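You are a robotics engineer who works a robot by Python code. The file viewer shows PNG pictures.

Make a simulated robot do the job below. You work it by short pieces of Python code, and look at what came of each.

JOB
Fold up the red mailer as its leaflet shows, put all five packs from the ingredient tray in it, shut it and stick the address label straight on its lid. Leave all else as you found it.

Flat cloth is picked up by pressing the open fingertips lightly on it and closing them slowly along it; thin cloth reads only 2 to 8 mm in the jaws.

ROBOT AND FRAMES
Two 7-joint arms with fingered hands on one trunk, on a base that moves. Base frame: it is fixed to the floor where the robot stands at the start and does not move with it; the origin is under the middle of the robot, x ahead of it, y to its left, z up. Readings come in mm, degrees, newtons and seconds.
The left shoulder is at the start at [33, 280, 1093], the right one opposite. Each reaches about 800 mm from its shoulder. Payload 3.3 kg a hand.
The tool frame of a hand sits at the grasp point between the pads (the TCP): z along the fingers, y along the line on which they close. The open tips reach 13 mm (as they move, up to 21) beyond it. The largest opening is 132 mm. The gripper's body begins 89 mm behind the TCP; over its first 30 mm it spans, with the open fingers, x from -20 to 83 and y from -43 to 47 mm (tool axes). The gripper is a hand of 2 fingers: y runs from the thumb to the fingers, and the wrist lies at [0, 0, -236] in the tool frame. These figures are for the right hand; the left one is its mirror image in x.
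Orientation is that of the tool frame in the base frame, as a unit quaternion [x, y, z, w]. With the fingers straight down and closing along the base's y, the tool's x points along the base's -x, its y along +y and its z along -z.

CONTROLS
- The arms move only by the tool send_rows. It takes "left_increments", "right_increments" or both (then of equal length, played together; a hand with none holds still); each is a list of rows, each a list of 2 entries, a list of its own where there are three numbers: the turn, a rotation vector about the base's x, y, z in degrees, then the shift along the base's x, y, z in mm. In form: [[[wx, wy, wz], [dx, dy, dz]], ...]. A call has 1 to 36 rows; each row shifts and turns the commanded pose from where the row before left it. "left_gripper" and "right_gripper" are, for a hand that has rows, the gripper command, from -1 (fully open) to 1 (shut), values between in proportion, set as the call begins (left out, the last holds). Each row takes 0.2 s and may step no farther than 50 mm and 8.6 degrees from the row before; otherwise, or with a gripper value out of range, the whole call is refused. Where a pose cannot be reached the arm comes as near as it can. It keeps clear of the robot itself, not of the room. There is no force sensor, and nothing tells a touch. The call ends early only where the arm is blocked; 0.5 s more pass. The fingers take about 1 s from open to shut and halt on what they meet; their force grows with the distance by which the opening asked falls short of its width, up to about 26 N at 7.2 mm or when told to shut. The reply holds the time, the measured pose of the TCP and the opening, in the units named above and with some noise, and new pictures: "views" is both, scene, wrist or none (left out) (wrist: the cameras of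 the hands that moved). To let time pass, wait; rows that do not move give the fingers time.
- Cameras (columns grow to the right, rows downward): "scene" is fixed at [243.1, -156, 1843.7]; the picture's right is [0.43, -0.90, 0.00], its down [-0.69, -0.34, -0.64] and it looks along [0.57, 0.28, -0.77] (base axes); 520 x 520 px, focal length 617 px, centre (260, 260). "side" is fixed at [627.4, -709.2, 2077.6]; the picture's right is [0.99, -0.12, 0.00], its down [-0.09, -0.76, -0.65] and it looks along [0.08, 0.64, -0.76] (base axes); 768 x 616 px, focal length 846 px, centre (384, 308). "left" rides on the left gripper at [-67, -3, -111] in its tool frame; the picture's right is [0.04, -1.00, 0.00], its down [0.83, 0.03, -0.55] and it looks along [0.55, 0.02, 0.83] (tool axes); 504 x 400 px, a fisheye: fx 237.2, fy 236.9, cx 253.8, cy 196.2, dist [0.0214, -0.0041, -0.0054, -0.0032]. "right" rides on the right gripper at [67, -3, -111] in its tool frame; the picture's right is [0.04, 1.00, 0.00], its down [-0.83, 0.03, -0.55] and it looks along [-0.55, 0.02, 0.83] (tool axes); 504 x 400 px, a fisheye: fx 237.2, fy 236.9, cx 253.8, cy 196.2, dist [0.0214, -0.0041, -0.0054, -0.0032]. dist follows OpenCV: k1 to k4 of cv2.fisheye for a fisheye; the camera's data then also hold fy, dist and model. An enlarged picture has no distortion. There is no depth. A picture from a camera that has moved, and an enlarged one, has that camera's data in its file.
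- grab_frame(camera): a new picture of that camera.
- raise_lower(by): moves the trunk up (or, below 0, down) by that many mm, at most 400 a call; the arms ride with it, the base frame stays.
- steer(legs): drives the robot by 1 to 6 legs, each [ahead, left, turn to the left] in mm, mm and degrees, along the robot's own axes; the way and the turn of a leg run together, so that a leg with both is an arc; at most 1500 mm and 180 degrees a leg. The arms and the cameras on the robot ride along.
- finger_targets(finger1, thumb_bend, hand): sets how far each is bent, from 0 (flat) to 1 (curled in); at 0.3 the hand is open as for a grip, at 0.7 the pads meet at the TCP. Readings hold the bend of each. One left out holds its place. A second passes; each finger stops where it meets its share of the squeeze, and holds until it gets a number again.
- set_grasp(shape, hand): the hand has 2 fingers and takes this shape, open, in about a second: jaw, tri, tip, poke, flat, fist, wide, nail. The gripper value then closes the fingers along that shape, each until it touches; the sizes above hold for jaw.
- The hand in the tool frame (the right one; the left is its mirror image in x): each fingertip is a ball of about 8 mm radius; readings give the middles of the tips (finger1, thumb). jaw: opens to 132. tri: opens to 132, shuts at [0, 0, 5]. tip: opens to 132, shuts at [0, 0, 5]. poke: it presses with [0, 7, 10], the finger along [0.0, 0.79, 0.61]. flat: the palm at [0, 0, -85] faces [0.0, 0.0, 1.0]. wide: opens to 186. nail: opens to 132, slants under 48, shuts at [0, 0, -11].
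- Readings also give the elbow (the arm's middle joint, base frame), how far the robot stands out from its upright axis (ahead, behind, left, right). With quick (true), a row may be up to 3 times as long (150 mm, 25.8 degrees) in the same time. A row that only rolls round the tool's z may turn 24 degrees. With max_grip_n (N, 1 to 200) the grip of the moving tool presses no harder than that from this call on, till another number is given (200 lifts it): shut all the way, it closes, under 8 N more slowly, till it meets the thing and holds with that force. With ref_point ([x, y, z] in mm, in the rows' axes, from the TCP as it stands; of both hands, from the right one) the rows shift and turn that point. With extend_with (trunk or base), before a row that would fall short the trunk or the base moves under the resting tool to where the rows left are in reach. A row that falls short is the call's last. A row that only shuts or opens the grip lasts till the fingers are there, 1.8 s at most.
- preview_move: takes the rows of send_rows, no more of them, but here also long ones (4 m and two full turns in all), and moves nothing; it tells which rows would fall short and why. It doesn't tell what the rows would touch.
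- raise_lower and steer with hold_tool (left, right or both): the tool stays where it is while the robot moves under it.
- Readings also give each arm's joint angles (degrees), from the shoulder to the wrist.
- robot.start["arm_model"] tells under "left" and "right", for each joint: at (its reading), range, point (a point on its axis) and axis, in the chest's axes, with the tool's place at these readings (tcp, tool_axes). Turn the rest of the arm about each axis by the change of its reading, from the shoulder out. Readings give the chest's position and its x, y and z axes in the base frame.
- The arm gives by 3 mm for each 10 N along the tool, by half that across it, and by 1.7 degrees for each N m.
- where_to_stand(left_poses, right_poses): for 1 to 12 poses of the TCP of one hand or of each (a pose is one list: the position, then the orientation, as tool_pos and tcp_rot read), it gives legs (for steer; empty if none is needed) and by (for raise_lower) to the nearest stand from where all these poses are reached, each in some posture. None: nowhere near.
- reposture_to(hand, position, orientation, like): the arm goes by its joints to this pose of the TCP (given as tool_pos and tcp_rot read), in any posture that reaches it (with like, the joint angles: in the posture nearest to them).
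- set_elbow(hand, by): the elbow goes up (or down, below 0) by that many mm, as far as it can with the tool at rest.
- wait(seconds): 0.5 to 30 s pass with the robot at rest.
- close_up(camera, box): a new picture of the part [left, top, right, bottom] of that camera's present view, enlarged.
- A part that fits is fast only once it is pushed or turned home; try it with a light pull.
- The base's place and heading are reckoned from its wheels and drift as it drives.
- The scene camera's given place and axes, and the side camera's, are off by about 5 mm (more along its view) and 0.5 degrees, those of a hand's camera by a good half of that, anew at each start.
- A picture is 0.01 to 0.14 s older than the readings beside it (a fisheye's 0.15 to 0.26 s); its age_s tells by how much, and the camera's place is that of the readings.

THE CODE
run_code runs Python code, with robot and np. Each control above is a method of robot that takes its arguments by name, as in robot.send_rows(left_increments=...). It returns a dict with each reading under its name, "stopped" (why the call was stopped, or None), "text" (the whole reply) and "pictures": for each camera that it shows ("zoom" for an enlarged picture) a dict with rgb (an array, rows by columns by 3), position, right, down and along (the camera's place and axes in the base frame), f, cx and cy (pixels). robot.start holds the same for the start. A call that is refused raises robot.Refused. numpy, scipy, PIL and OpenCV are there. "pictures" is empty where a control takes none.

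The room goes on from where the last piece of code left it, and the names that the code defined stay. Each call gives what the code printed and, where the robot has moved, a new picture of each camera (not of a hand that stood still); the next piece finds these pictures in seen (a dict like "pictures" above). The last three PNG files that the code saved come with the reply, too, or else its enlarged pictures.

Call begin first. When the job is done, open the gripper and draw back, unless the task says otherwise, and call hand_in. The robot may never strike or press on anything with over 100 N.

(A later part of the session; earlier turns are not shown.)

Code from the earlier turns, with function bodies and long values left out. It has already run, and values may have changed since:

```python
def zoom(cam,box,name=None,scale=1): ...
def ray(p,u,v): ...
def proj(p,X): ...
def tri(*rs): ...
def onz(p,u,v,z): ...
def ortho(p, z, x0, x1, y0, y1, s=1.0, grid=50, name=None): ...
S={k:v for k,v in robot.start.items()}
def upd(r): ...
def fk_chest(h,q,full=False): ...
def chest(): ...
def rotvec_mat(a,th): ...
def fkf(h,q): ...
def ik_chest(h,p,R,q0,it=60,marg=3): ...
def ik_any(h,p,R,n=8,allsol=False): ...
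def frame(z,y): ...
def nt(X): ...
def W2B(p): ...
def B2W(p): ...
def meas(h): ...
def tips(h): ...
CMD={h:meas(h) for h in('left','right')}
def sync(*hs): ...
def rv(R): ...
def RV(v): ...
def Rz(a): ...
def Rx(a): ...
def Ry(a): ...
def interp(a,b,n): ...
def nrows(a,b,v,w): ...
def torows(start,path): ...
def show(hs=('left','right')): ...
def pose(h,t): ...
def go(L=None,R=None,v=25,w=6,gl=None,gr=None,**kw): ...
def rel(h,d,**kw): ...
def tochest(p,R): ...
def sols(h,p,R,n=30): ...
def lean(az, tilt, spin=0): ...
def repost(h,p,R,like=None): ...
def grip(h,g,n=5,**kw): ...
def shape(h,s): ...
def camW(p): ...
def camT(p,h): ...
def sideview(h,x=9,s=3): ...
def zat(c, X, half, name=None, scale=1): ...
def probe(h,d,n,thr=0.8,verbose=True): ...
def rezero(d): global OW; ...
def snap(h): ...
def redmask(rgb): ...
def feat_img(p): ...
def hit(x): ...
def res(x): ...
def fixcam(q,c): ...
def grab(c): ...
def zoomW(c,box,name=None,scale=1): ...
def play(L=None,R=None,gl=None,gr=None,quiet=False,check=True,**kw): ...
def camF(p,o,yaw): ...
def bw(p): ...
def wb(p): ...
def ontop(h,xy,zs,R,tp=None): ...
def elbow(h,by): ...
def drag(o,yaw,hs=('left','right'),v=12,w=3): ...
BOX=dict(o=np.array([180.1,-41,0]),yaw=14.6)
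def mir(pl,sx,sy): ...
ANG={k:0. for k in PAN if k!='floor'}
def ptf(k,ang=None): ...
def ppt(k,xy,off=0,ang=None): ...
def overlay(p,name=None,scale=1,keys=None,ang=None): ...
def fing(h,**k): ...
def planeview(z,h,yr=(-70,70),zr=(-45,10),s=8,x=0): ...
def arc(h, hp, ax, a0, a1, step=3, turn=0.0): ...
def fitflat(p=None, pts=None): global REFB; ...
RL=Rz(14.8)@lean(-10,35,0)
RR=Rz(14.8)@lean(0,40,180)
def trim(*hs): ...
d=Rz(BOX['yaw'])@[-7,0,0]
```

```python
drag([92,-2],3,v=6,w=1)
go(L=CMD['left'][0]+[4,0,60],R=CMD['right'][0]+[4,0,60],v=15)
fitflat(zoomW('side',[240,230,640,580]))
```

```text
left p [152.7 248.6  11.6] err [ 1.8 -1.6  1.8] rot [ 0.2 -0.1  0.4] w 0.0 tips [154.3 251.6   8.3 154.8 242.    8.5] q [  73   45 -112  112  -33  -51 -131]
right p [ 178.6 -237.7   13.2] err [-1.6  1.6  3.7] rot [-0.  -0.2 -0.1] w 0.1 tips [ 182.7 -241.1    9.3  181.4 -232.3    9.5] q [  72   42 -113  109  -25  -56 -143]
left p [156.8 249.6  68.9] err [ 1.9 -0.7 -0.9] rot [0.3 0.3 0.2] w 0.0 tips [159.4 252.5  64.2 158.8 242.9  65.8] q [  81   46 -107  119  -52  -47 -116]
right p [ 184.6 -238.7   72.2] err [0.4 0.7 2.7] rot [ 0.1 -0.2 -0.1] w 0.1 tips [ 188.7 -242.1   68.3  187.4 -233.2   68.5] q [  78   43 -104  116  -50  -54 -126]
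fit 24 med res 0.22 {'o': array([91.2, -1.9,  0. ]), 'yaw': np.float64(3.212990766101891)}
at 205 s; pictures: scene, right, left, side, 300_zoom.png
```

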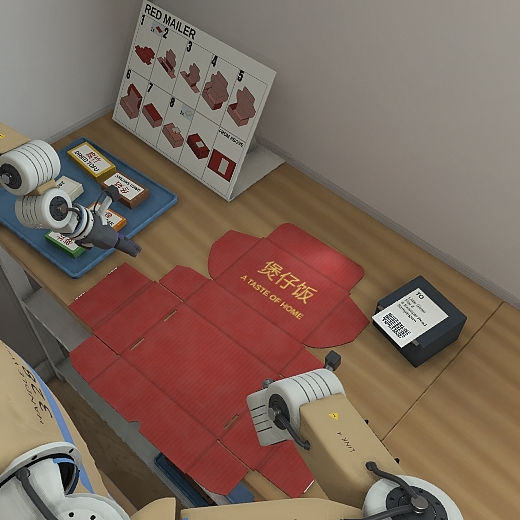

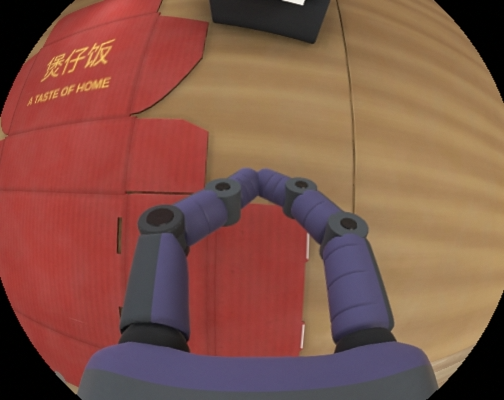

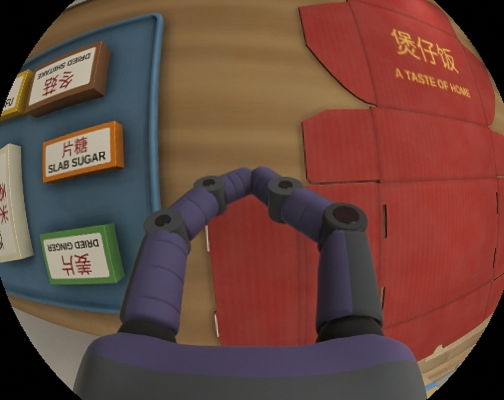

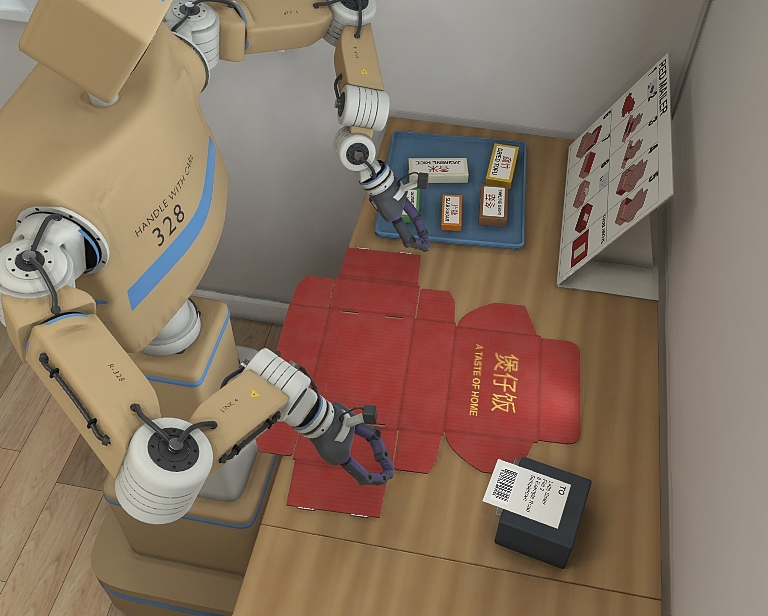

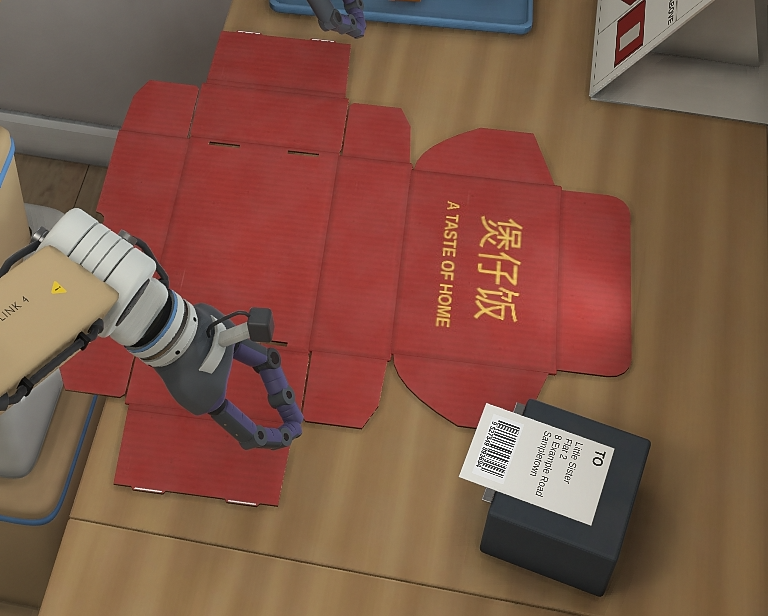

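```python
RL=Rz(3)@lean(-75,35,0)
go(L=(bw([-20,60,50]),RL),quiet=True); elbow('left',-30)
go(L=ontop('left',bw([-20,60,0]),8,RL),quiet=True); trim('left')
go(L=ontop('left',bw([-20,60,0]),-1.5,RL),v=3)
RH=Rz(3)@lean(65,35,90)
def tp_pose(X,R,tp): return (np.array(X,float)-R@np.array(tp,float),R)
HK=[0,30,-11]
for X in ([-175,-70,40],[-175,-70,-12],[-150,-70,-12],[-90,-70,70],[-50,-70,70]):
    s=sols('right',*tp_pose(bw(X),RH,HK),12); print(X,[(round(a),b.round()) for a,b,c in s[:2]])
```

```text
left elbow [-25. 425. 324.] [  65.   34.  -90.  113.  -46.  -23. -116.]
left p [67.2 56.9 16. ] err [ 0.  -0.   3.2] rot [ 0.1  0.1 -0.1] w 0.0 tips [67.8 56.9  9.9 67.3 49.3 16.1] q [  61   33  -92  108  -41  -24 -123]
[-175, -70, 40] [(9, array([-18.,  -5., -33., 135.,  63., -99., 144.])), (9, array([  60.,   41., -105.,  135.,  -33.,  -46.,  -33.]))]
[-175, -70, -12] [(20, array([  4.,  32., -41., 124., -58., -49., -68.])), (20, array([  9.,  36., -49., 124., -52., -47., -66.]))]
[-150, -70, -12] [(23, array([ 21.,  38., -60., 121., -48., -43., -60.])), (23, array([ 35.,  42., -80., 121., -36., -41., -55.]))]
[-90, -70, 70] [(8, array([  99.,   25., -139.,  125.,  -10.,  -27.,  -17.])), (7, array([ 38.,  32., -51., 123., -77., -35., -33.]))]
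[-50, -70, 70] [(23, array([ 54.,  35., -70., 115., -61., -27., -35.])), (10, array([  99.,   25., -137.,  117.,  -12.,  -18.,  -17.]))]
at 211 s; pictures: scene, left, side
```

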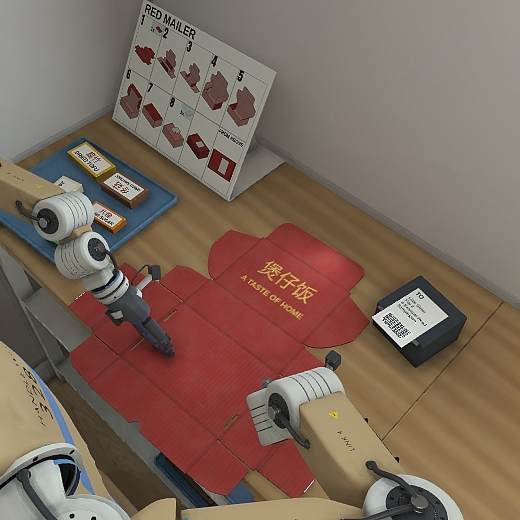

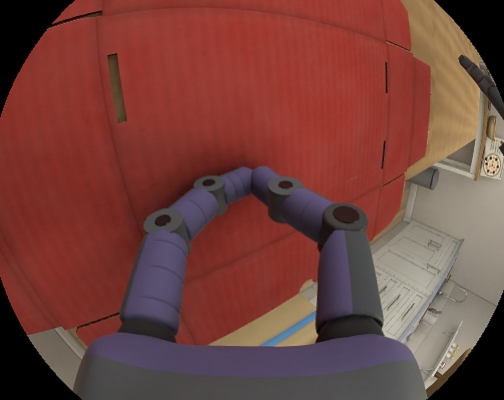

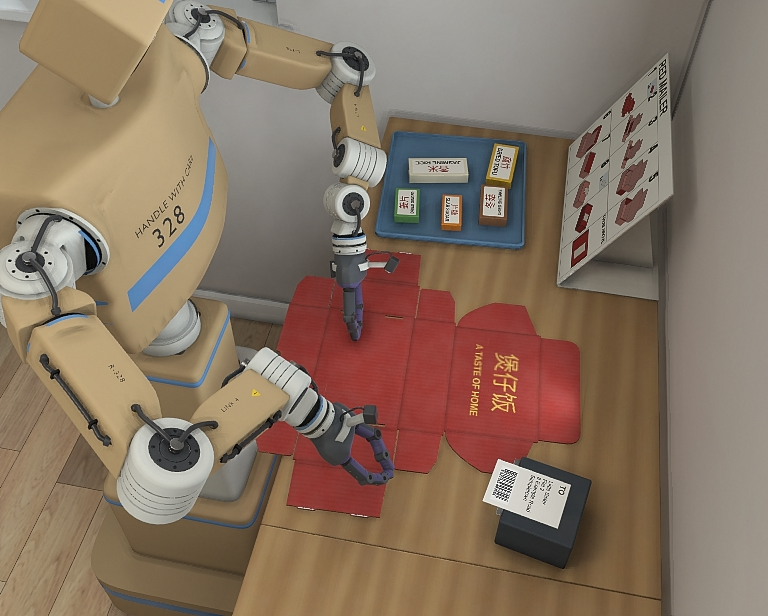

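```python
RH=Rz(3)@lean(58,30,90)
def hook(h):
    shape(h,'nail'); grip(h,0.35,n=8,quiet=True); fing(h,thumb_bend=1.0)
go(R=tp_pose(bw([-120,-120,70]),RH,HK),v=30,w=8); hook('right')
elbow('right',-70)
go(R=tp_pose(bw([-172,-80,30]),RH,HK)); trim('right')
go(R=tp_pose(bw([-172,-80,-10]),RH,HK),v=10)
go(R=tp_pose(bw([-155,-80,-10]),RH,HK),v=5); print(wb(tips('right')))
```

```text
right p [   7.9 -122.5   69.5] err [-1.8  1.4  1.1] rot [-0.1 -0.2 -0.2] w 0.1 tips [   5.8 -120.4   63.6   14.2 -120.5   66.8] q [ 69  44 -92 137 -58 -36 -15]
{'thumb_bend': 1.0} [[0.8, 29.3, -10.6], [-0.4, 29.5, -36.2]] [0.61, 1.0]
right elbow [ -73. -448.  278.] [ 48.  41. -64. 137. -79. -36. -16.]
right p [-45.8 -87.7  31.8] err [-1.3 -0.8  3.4] rot [-0.1 -0.2  0. ] w 10.0 tips [ -76.5  -92.8   32.8  -83.1 -102.9   55.4] q [ 47  35 -82 137 -69 -53 -14]
right p [-44.4 -86.5 -12.3] err [ 0.1  0.4 -0.7] rot [-0.1 -0.   0. ] w 10.0 tips [ -75.1  -91.6  -11.2  -79.7 -102.2   11.5] q [ 34  39 -80 128 -48 -54 -44]
right p [-28.6 -83.7 -13.8] err [-1.1  2.2 -2.2] rot [-0.1 -0.   0. ] w 10.6 tips [-59.4 -88.8 -12.7 -65.9 -99.9   9.6] q [ 36  38 -78 125 -50 -51 -43]
[[-155.2  -78.4  -12.7]
 [-162.3  -89.     9.6]]
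at 225 s; pictures: scene, right, side
```

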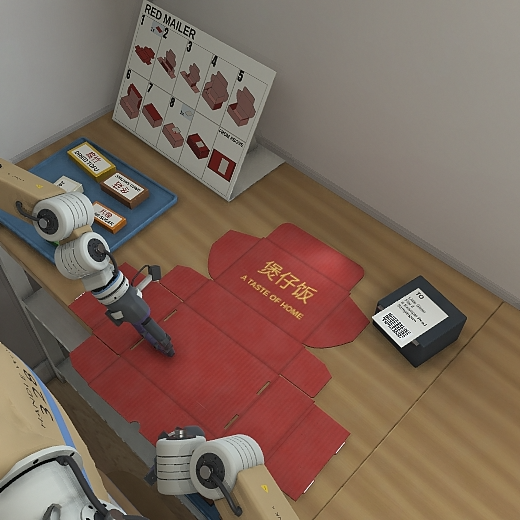

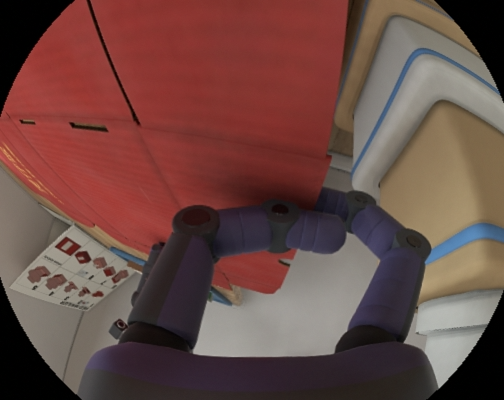

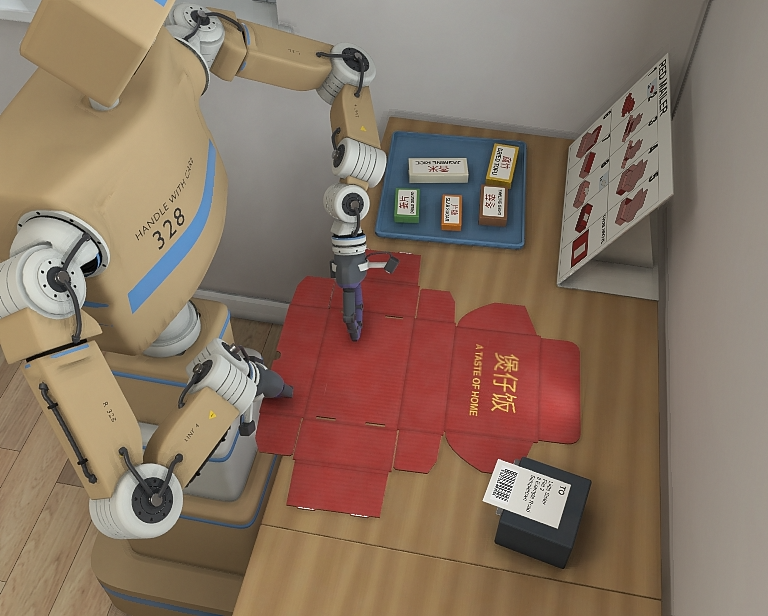

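```python
def onpanel(k,xy,off,**a):
    ang=dict(ANG);ang.update(a); return ppt(k,xy,off,ang)
path=[tp_pose(onpanel('F',(-152,-80),-9,F=a),RH,HK) for a in np.arange(0,91,4.5)]
play(R=path); ANG['F']=90; print(wb(tips('right')),S['right_fingertips'])
overlay(zoomW('side',[230,230,500,500]),'a.png',1.5)
```

```text
right p [ 38.1 -80.4  67.5] err [-0.3  1.8 -4. ] rot [-0.1 -0.   0.2] w 12.3 tips [  2.4 -84.5  67.5   0.8 -96.7  90.8] q [ 60  33 -77 127 -71 -36 -16]
[[-93.3 -77.5  67.5]
 [-95.5 -89.5  90.8]] [[-0.3, 34.4, -10.4], [0.6, 29.6, -36.3]]
at 230 s; pictures: scene, right, side, a.png
```

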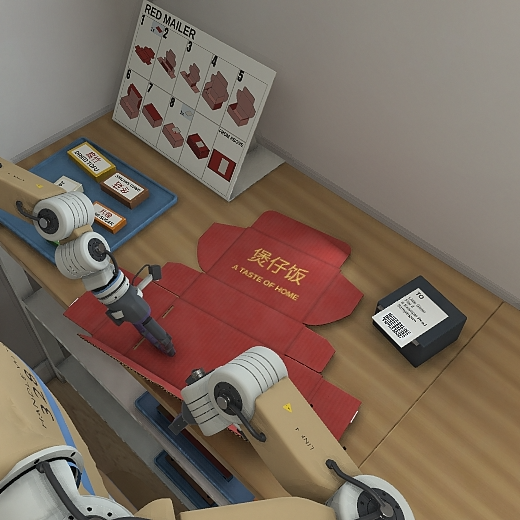

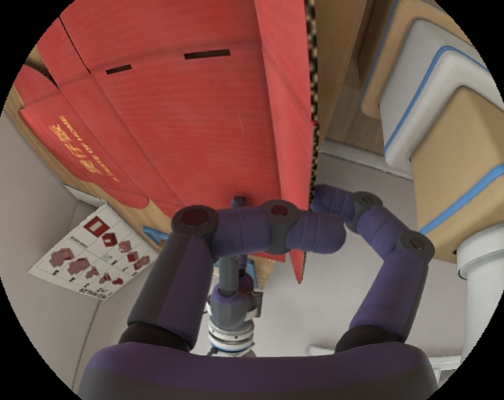

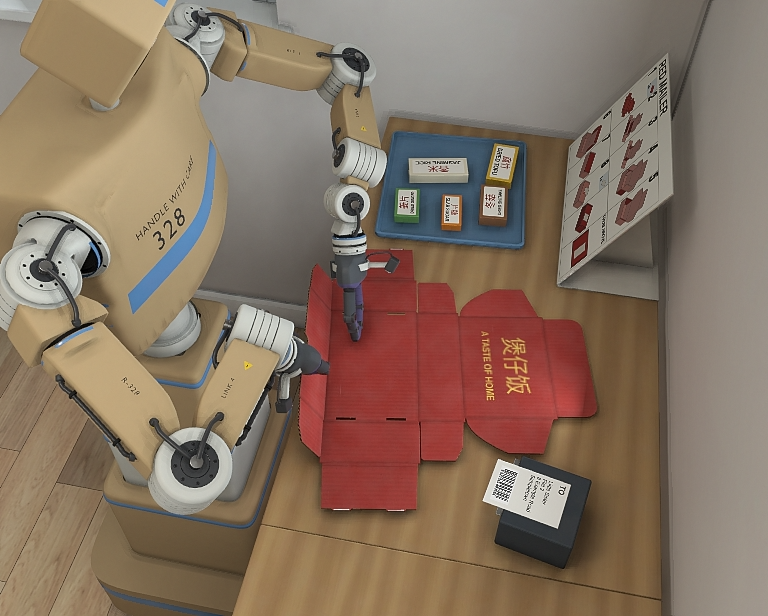

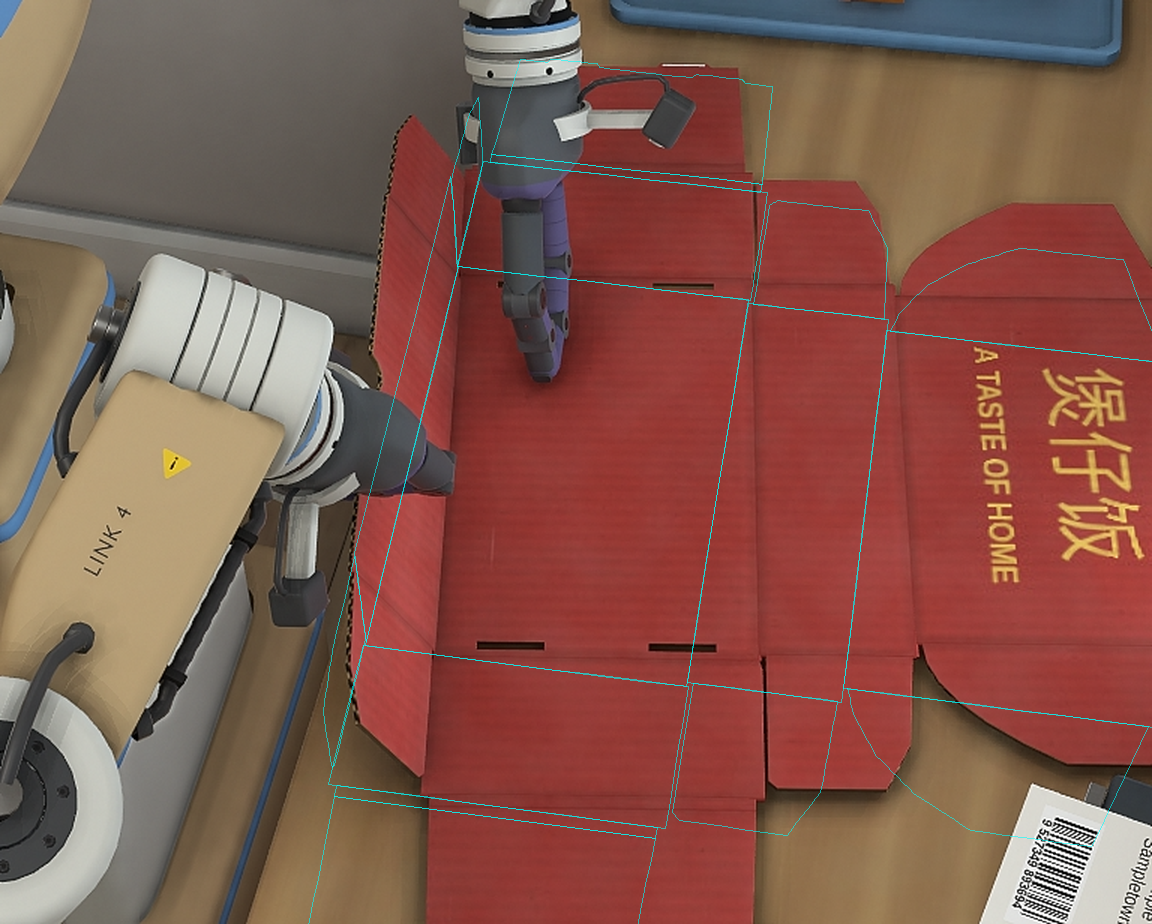

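```python
print(S['right_bend'])
path=[tp_pose(onpanel('F',(-152,-80),-9,F=a),RH,HK) for a in np.arange(90,29,-5)]
play(R=path); print(wb(tips('right')),S['right_fingertips'])
BOX['yaw']=11.5;BOX['o']=np.array([101,0,0.])
fitflat(zoomW('side',[240,230,640,580]))
ANG['F']=40
overlay(zoomW('side',[230,230,500,500]),'a.png',1.5)
```

```text
[0.58, 1.0]
right p [-20.6 -83.4  25.9] err [-1.3  2.1 -1.8] rot [-0.1 -0.   0.1] w 10.7 tips [-51.9 -88.7  27.2 -57.9 -99.6  49.3] q [ 49  35 -83 132 -63 -49 -21]
[[-147.7  -78.7   27.2]
 [-154.3  -89.2   49.3]] [[0.8, 29.8, -11.0], [0.6, 29.6, -36.3]]
fit 23 med res 0.22 {'o': array([114.4,   5. ,   0. ]), 'yaw': np.float64(12.078389585946955)}
at 233 s; pictures: scene, right, side, a.png
```

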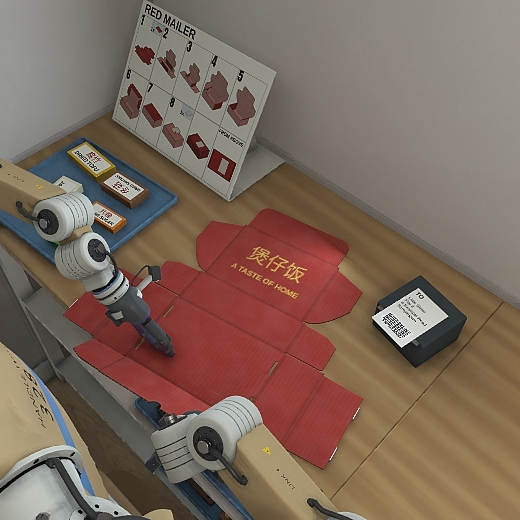

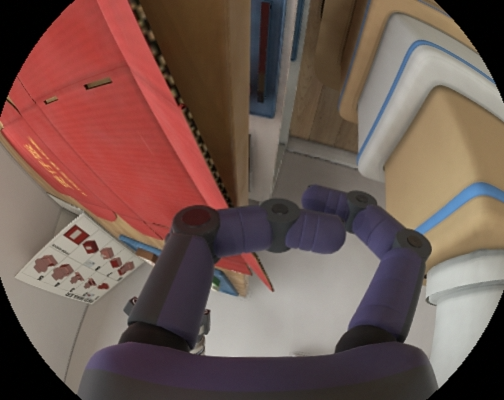

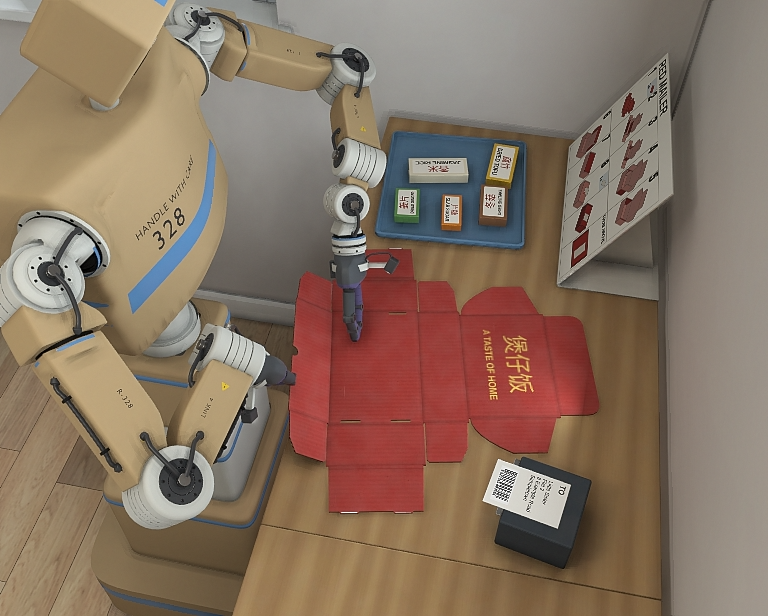

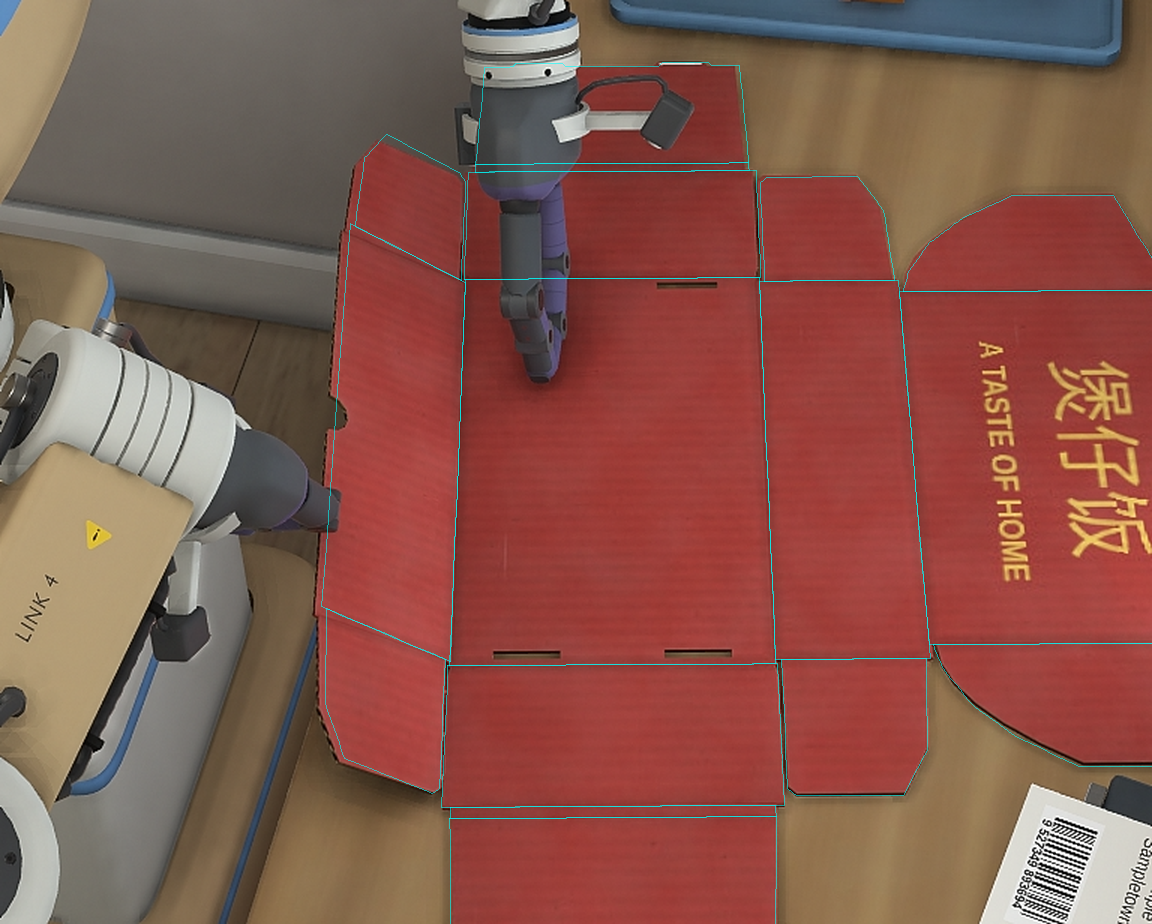

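```python
ANG['F']=38
go(L=CMD['left'][0]+[0,0,12],R=CMD['right'][0]+[-12,-25,50],quiet=True)
go(R=[-20,-170,130],quiet=True)
shape('right','jaw')
Y=BOX['yaw']
RP=Rz(Y)@lean(50,42,180)
PT=[0,0,5]
go(R=tp_pose(bw([-160,-110,110]),RP,PT),gr=1,w=8); grip('right',1,n=6,quiet=True)
RL=Rz(Y)@lean(-88,42,0)
go(L=ontop('left',bw([-15,10,0]),10,RL)); trim('left')
go(L=ontop('left',bw([-15,10,0]),-3,RL),v=3)
go(R=tp_pose(bw([-160,-40,60]),RP,PT)); trim('right')
go(R=tp_pose(bw([-145,-35,38]),RP,PT),v=10); print(wb(tips('right')))
```

```text
right hand would fall short: row 1, 2, 3, 4 (row 1: joint 4 at its end (1 is at the shoulder); short by 18.0 mm and 0.0 degrees; the last pose is in reach with the trunk moved by 50.0 mm; with extend_with the robot looks for a place from which the rows are in reach)
right fingertips at the last pose, as now bent (base frame): [[512.0, 70.0, 991.0], [504.0, 62.0, 1013.0]]
Traceback (most recent call last):
  File "code47", line 4, in <module>
    go(R=[-20,-170,130],quiet=True)
    ~~^^^^^^^^^^^^^^^^^^^^^^^^^^^^^
  File "code13", line 50, in go
    return play(interp(CMD['left'],T['left'],n) if 'left' in T else None,interp(CMD['right'],T['right'],n) if 'right' in T else None,gl,gr,**kw)
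  File "code23", line 22, in play
    if 'every row is in reach' not in pv: print(pv); raise RuntimeError('out of reach (not moved)')
                                                     ^^^^^^^^^^^^^^^^^^^^^^^^^^^^^^^^^^^^^^^^^^^^^^
RuntimeError: out of reach (not moved)
at 234 s; pictures: scene, right, left, side
```

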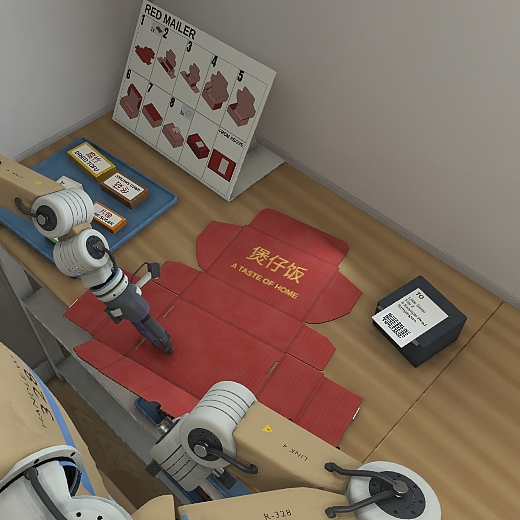

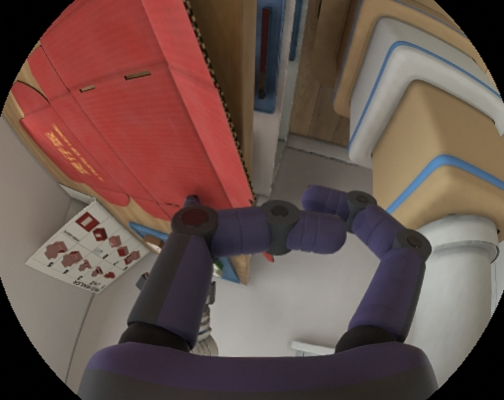

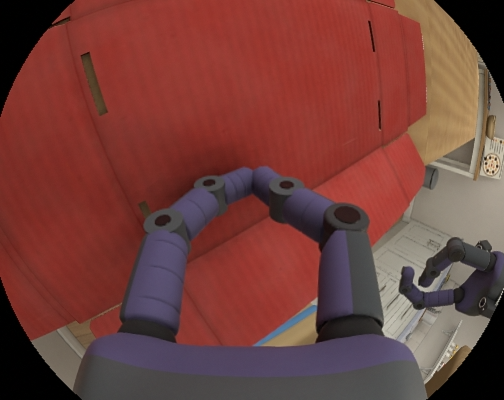

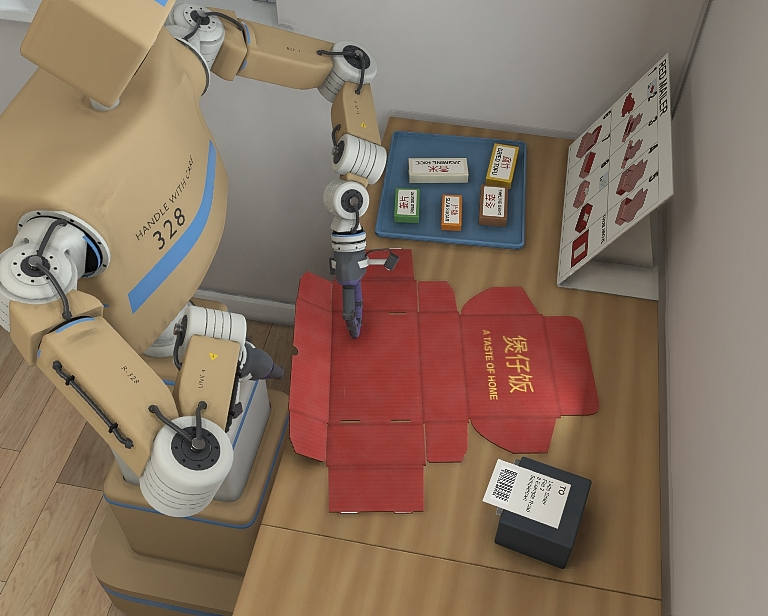

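```python
go(R=[20,-95,105],quiet=True)
shape('right','jaw'); grip('right',1,n=9,quiet=True)
Y=BOX['yaw']
RP=Rz(Y)@lean(50,42,180)
PT=[0,0,5]
go(R=tp_pose(bw([-125,-50,90]),RP,PT),w=8)
RL=Rz(Y)@lean(-88,42,0)
go(L=ontop('left',bw([-15,10,0]),10,RL)); trim('left')
go(L=ontop('left',bw([-15,10,0]),-3,RL),v=3)
go(R=tp_pose(bw([-158,-35,60]),RP,PT)); trim('right')
go(R=tp_pose(bw([-150,-35,38]),RP,PT),v=10); print(wb(tips('right')))
```

```text
right p [ -1.  -72.4  91.1] err [-2.   0.5 -2.6] rot [-0.2 -0.2 -0.2] w 0.0 tips [  1.3 -73.4  85.1  -1.7 -65.1  91.8] q [  59   45  -89  140  -42  -45 -130]
left p [97.  11.4 23.3] err [-0.8 -0.4  0.4] rot [ 0.5  0.2 -0.2] w 0.0 tips [96.7 11.3 18.6 98.6  4.5 25.9] q [  59   28  -88   97  -38  -15 -119]
left p [99.3 11.2 15. ] err [ 1.4 -0.6  5.1] rot [ 0.5  0.2 -0. ] w 0.0 tips [ 99.8  10.5  11.  100.9   4.3  17.6] q [  58   27  -88   96  -37  -15 -120]
right p [-34.3 -65.   62.3] err [ 0.1  0.2 -1.4] rot [-0.2 -0.2 -0.4] w 0.0 tips [-32.  -65.9  56.3 -35.  -57.6  63. ] q [  45   45  -90  139  -30  -52 -147]
right p [-27.4 -63.5  40. ] err [-0.8  0.  -1.7] rot [-0.   0.  -0.3] w 0.0 tips [-25.1 -64.5  34.  -28.1 -56.2  40.7] q [  40   45  -88  134  -23  -49 -156]
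[[-151.   -38.8   34. ]
 [-152.1  -30.    40.7]]
at 251 s; pictures: scene, right, left, side
```

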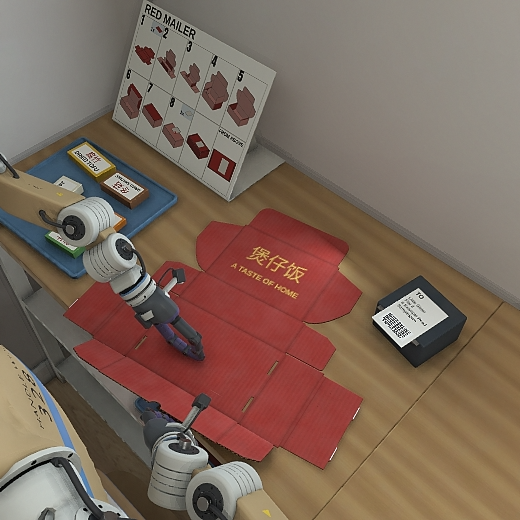

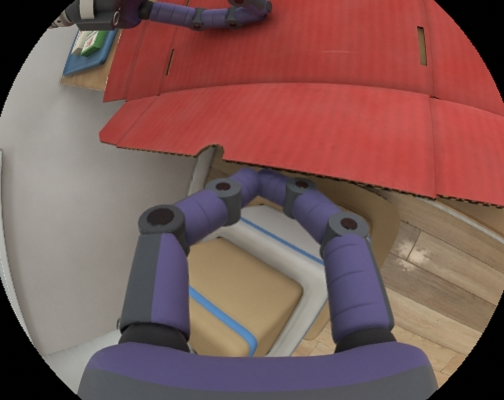

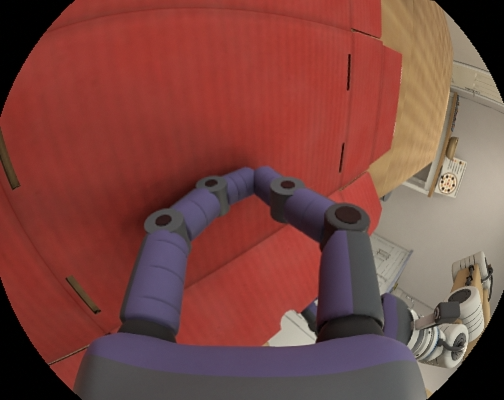

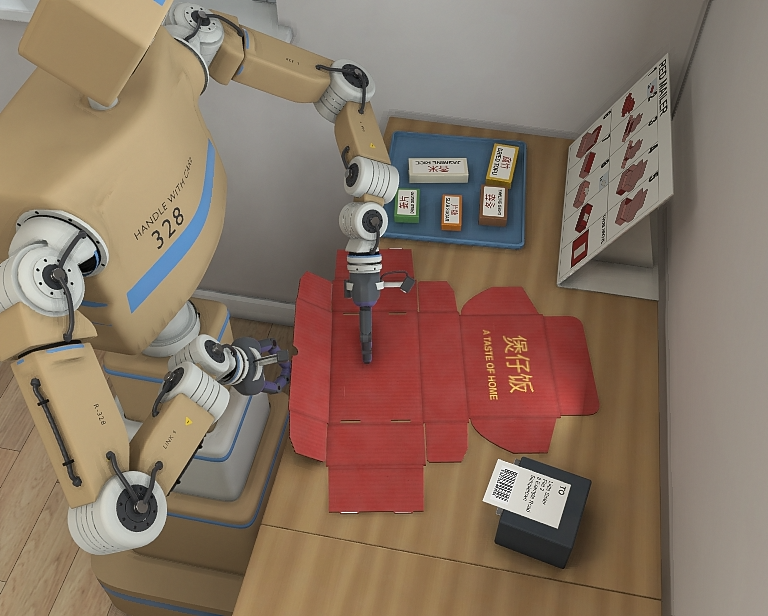

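```python
path=interp(CMD['right'],tp_pose(onpanel('F',(-146,-35),-9,F=38),RP,PT),3)+[tp_pose(onpanel('F',(-146,-35),-9,F=a),RP,PT) for a in np.arange(42,91,4)]
play(R=path); print(wb(tips('right')),S['right_fingertips']); show(['left'])
ANG['F']=90; overlay(zoomW('side',[230,230,500,500]),'a.png',1.5)
```

```text
right p [ 28.9 -51.7  69.8] err [-4.2 -0.9 -1. ] rot [-0.1  0.1 -0.2] w 0.0 tips [ 31.2 -52.6  63.8  28.2 -44.3  70.5] q [  54   40  -85  129  -40  -41 -136]
[[-93.4 -39.   63.8]
 [-94.6 -30.2  70.5]] [[-0.6, 4.5, 4.6], [0.1, -6.5, 3.6]]
left p [100.4  10.5  14.7] err [ 2.5 -1.3  4.8] rot [0.5 0.1 0. ] w 0.0 tips [100.8   9.8  10.7 102.6   1.9  16.4] q [  58   27  -88   95  -37  -15 -120]
at 255 s; pictures: scene, right, side, a.png
```

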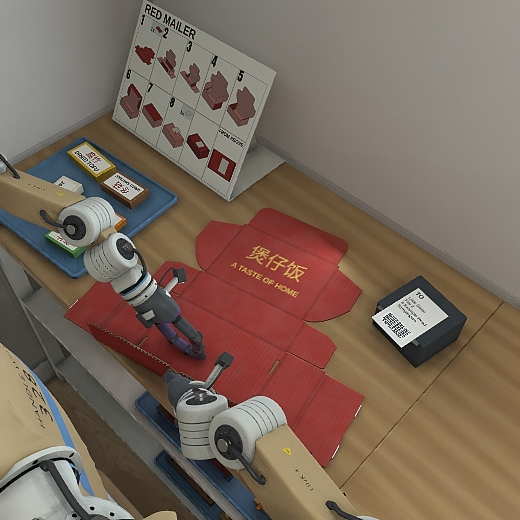

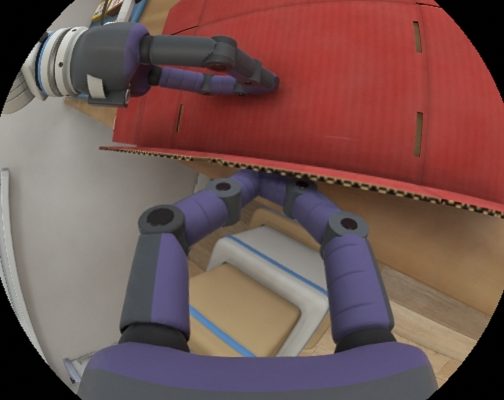

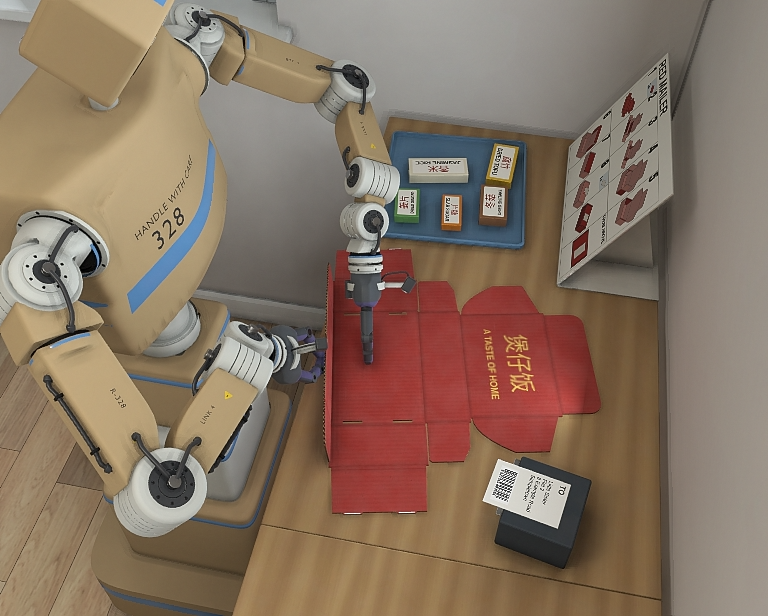

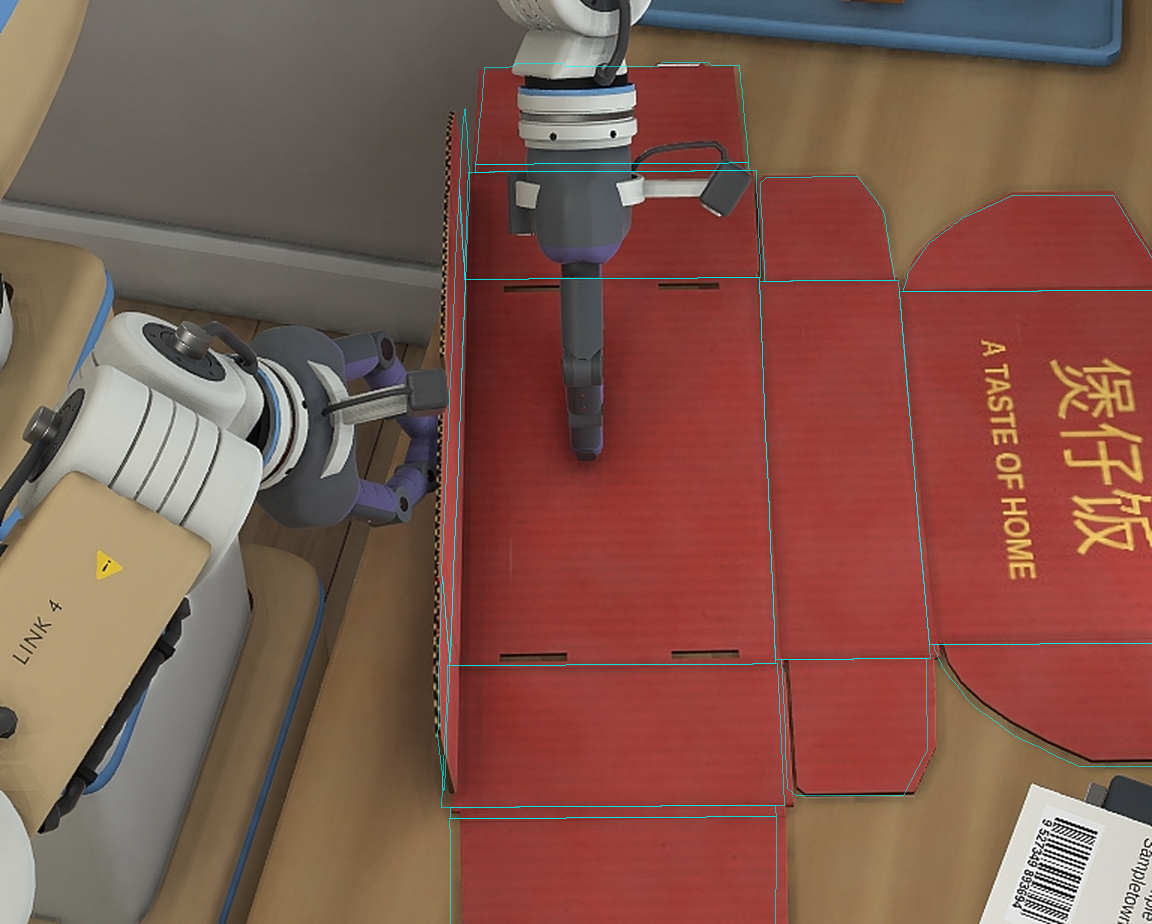

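```python
FL=[(sx*a,sy*b) for sx in(1,-1) for sy in(1,-1) for a,b in[(26,117),(59,117),(75,284),(81,200)]]+[(80,122),(80,-122),(138,197),(138,-197),(240,40),(240,-40),(200,60),(200,-60),(280,182),(305,113),(305,-113)]
def ff(): fitflat(zoomW('side',[240,230,640,580]),FL)
ff()
play(R=[tp_pose(onpanel('F',(-146,-35),-9,F=a),RP,PT) for a in np.arange(92,121,4)]); print(wb(tips('right')))
ff(); ANG['F']=115; overlay(zoomW('side',[230,230,500,500]),'a.png',1.5)
play(R=[tp_pose(onpanel('F',(-146,-35),-9,F=a),RP,PT) for a in np.arange(116,70,-5)])
ff(); ANG['F']=90; overlay(zoomW('side',[230,230,500,500]),'b.png',1.5)
```

```text
fit 21 med res 0.21 {'o': array([116.6,   4.5,   0. ]), 'yaw': np.float64(12.686498301942633)}
right p [ 66.4 -44.7  65.7] err [-2.9 -0.  -0.8] rot [-0.   0.1  0. ] w 0.0 tips [ 68.7 -45.6  59.7  65.7 -37.3  66.4] q [  58   38  -85  121  -40  -35 -137]
[[-57.8 -38.4  59.7]
 [-58.9 -29.6  66.4]]
fit 20 med res 0.17 {'o': array([116.7,   4.3,   0. ]), 'yaw': np.float64(12.745217645807704)}
right p [ 13.9 -56.7  63.1] err [-1.6  0.3 -1.2] rot [-0.1  0.1 -0.1] w 0.0 tips [ 16.2 -57.6  57.1  13.2 -49.3  63.8] q [  53   42  -87  132  -37  -44 -139]
fit 21 med res 0.05 {'o': array([116.7,   4.4,   0. ]), 'yaw': np.float64(12.740096680867886)}
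at 259 s; pictures: scene, right, side, a.png, b.png
```

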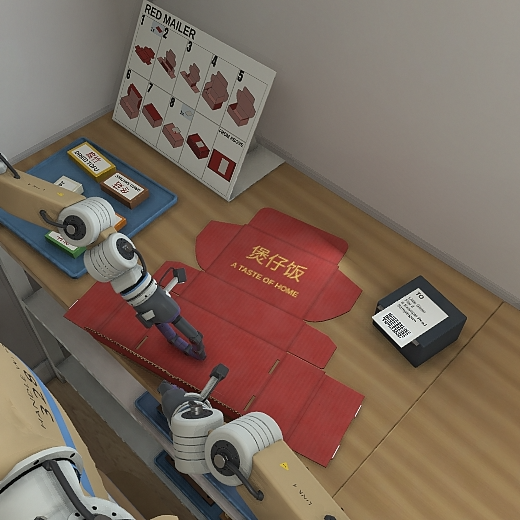

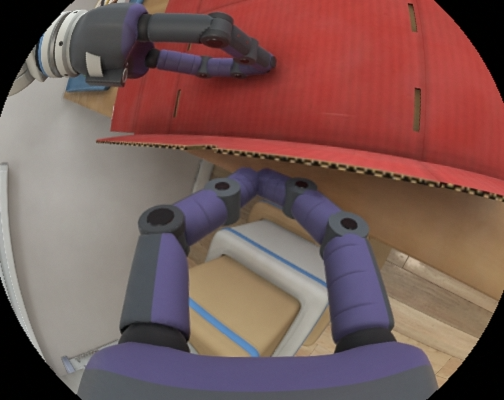

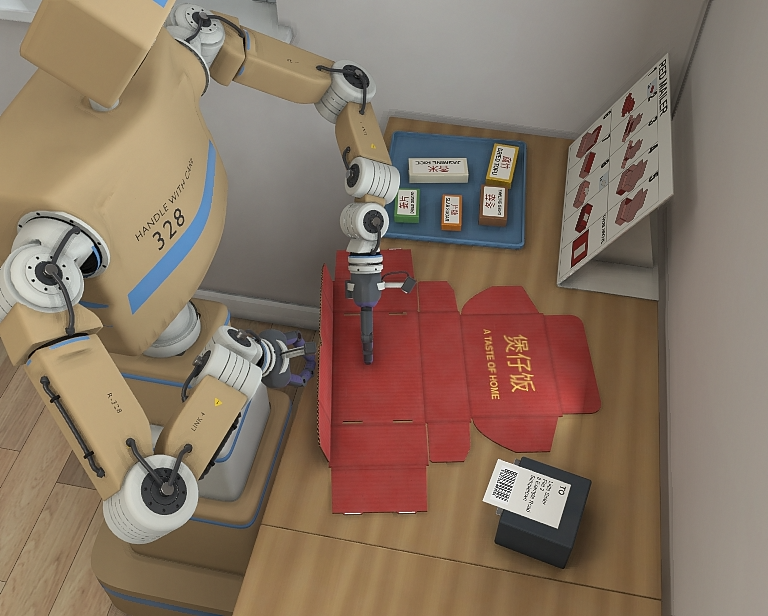

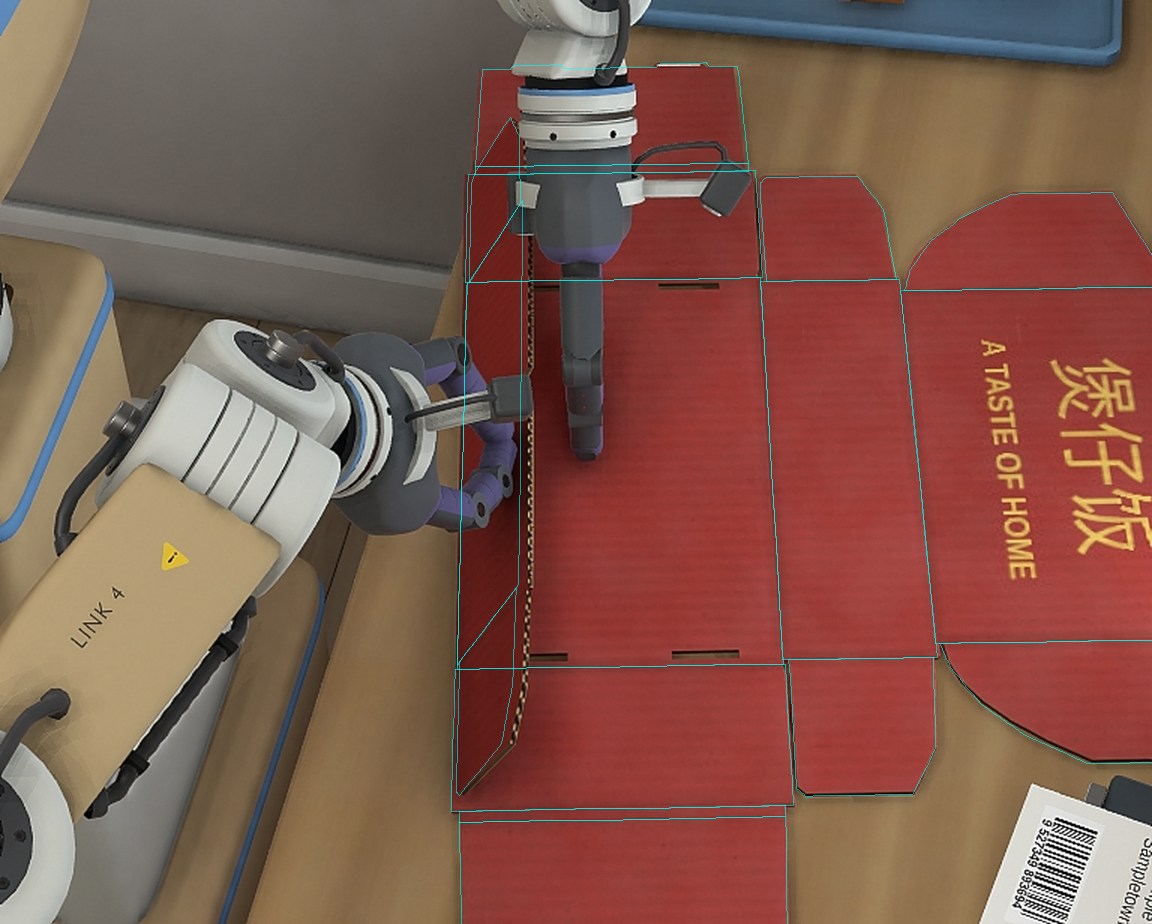

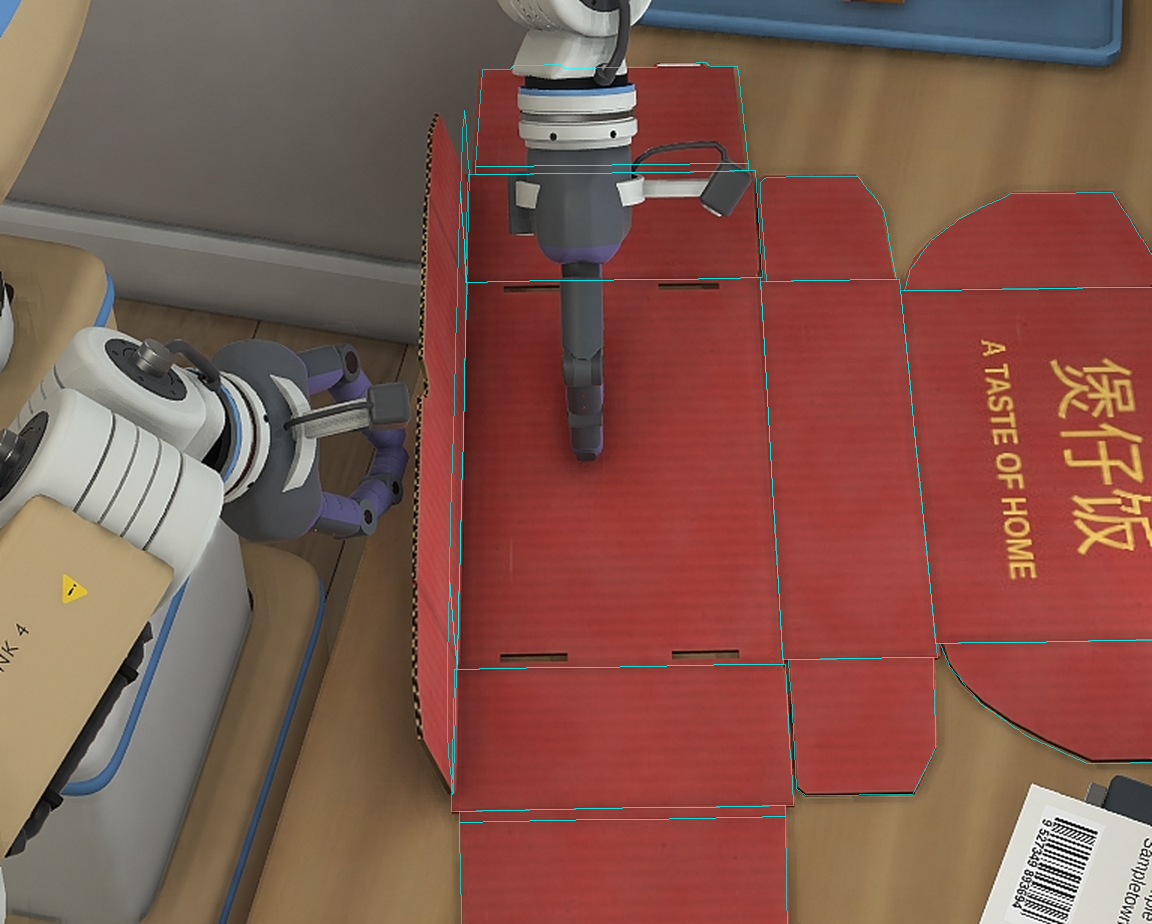

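```python
def repin(h,xy,R,press=5,lift=10):
    go(**{h[0].upper():CMD[h][0]+[0,0,lift+5]},quiet=True)
    go(**{h[0].upper():ontop(h,bw([*xy,0]),lift,R)},quiet=True); trim(h)
    go(**{h[0].upper():ontop(h,bw([*xy,0]),2-press,R)},v=4)
repin('left',(30,15),RL)
play(R=[tp_pose(onpanel('F',(-146,-35),-9,F=a),RP,PT) for a in np.arange(76,141,4)]); print(wb(tips('right')))
upd(robot.wait(seconds=1))
ff(); ANG['F']=140; overlay(zoomW('side',[230,230,500,500]),'a.png',1.5)
play(R=[tp_pose(onpanel('F',(-146,-35),-9,F=a),RP,PT) for a in np.arange(135,74,-5)])
ff(); ANG['F']=90; overlay(zoomW('side',[230,230,500,500]),'b.png',1.5)
```

```text
left p [142.7  26.4  14.5] err [0.6 0.  5.3] rot [ 0.4  0.2 -0.1] w 0.0 tips [143.2  25.1  10.9 144.5  17.7  16.7] q [  61   26  -87   85  -38   -6 -123]
right p [ 83.9 -40.1  54.9] err [-4.6  0.3  0.8] rot [-0.   0.2 -0.1] w 0.0 tips [ 86.2 -39.8  49.9  83.1 -32.8  55.6] q [  57   36  -84  115  -39  -32 -141]
[[-39.4 -36.4  49.9]
 [-40.9 -28.9  55.6]]
fit 18 med res 0.19 {'o': array([117.7,   4.4,   0. ]), 'yaw': np.float64(12.970164155200738)}
right p [ 17.9 -55.5  66. ] err [-3.1  0.9 -0.2] rot [-0.  -0.  -0.2] w 0.0 tips [ 20.7 -56.1  59.9  17.1 -48.1  66.7] q [  53   41  -86  131  -39  -43 -138]
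fit 21 med res 0.09 {'o': array([117.8,   4.3,   0. ]), 'yaw': np.float64(13.00219907259794)}
at 270 s; pictures: scene, right, left, side, a.png, b.png
```

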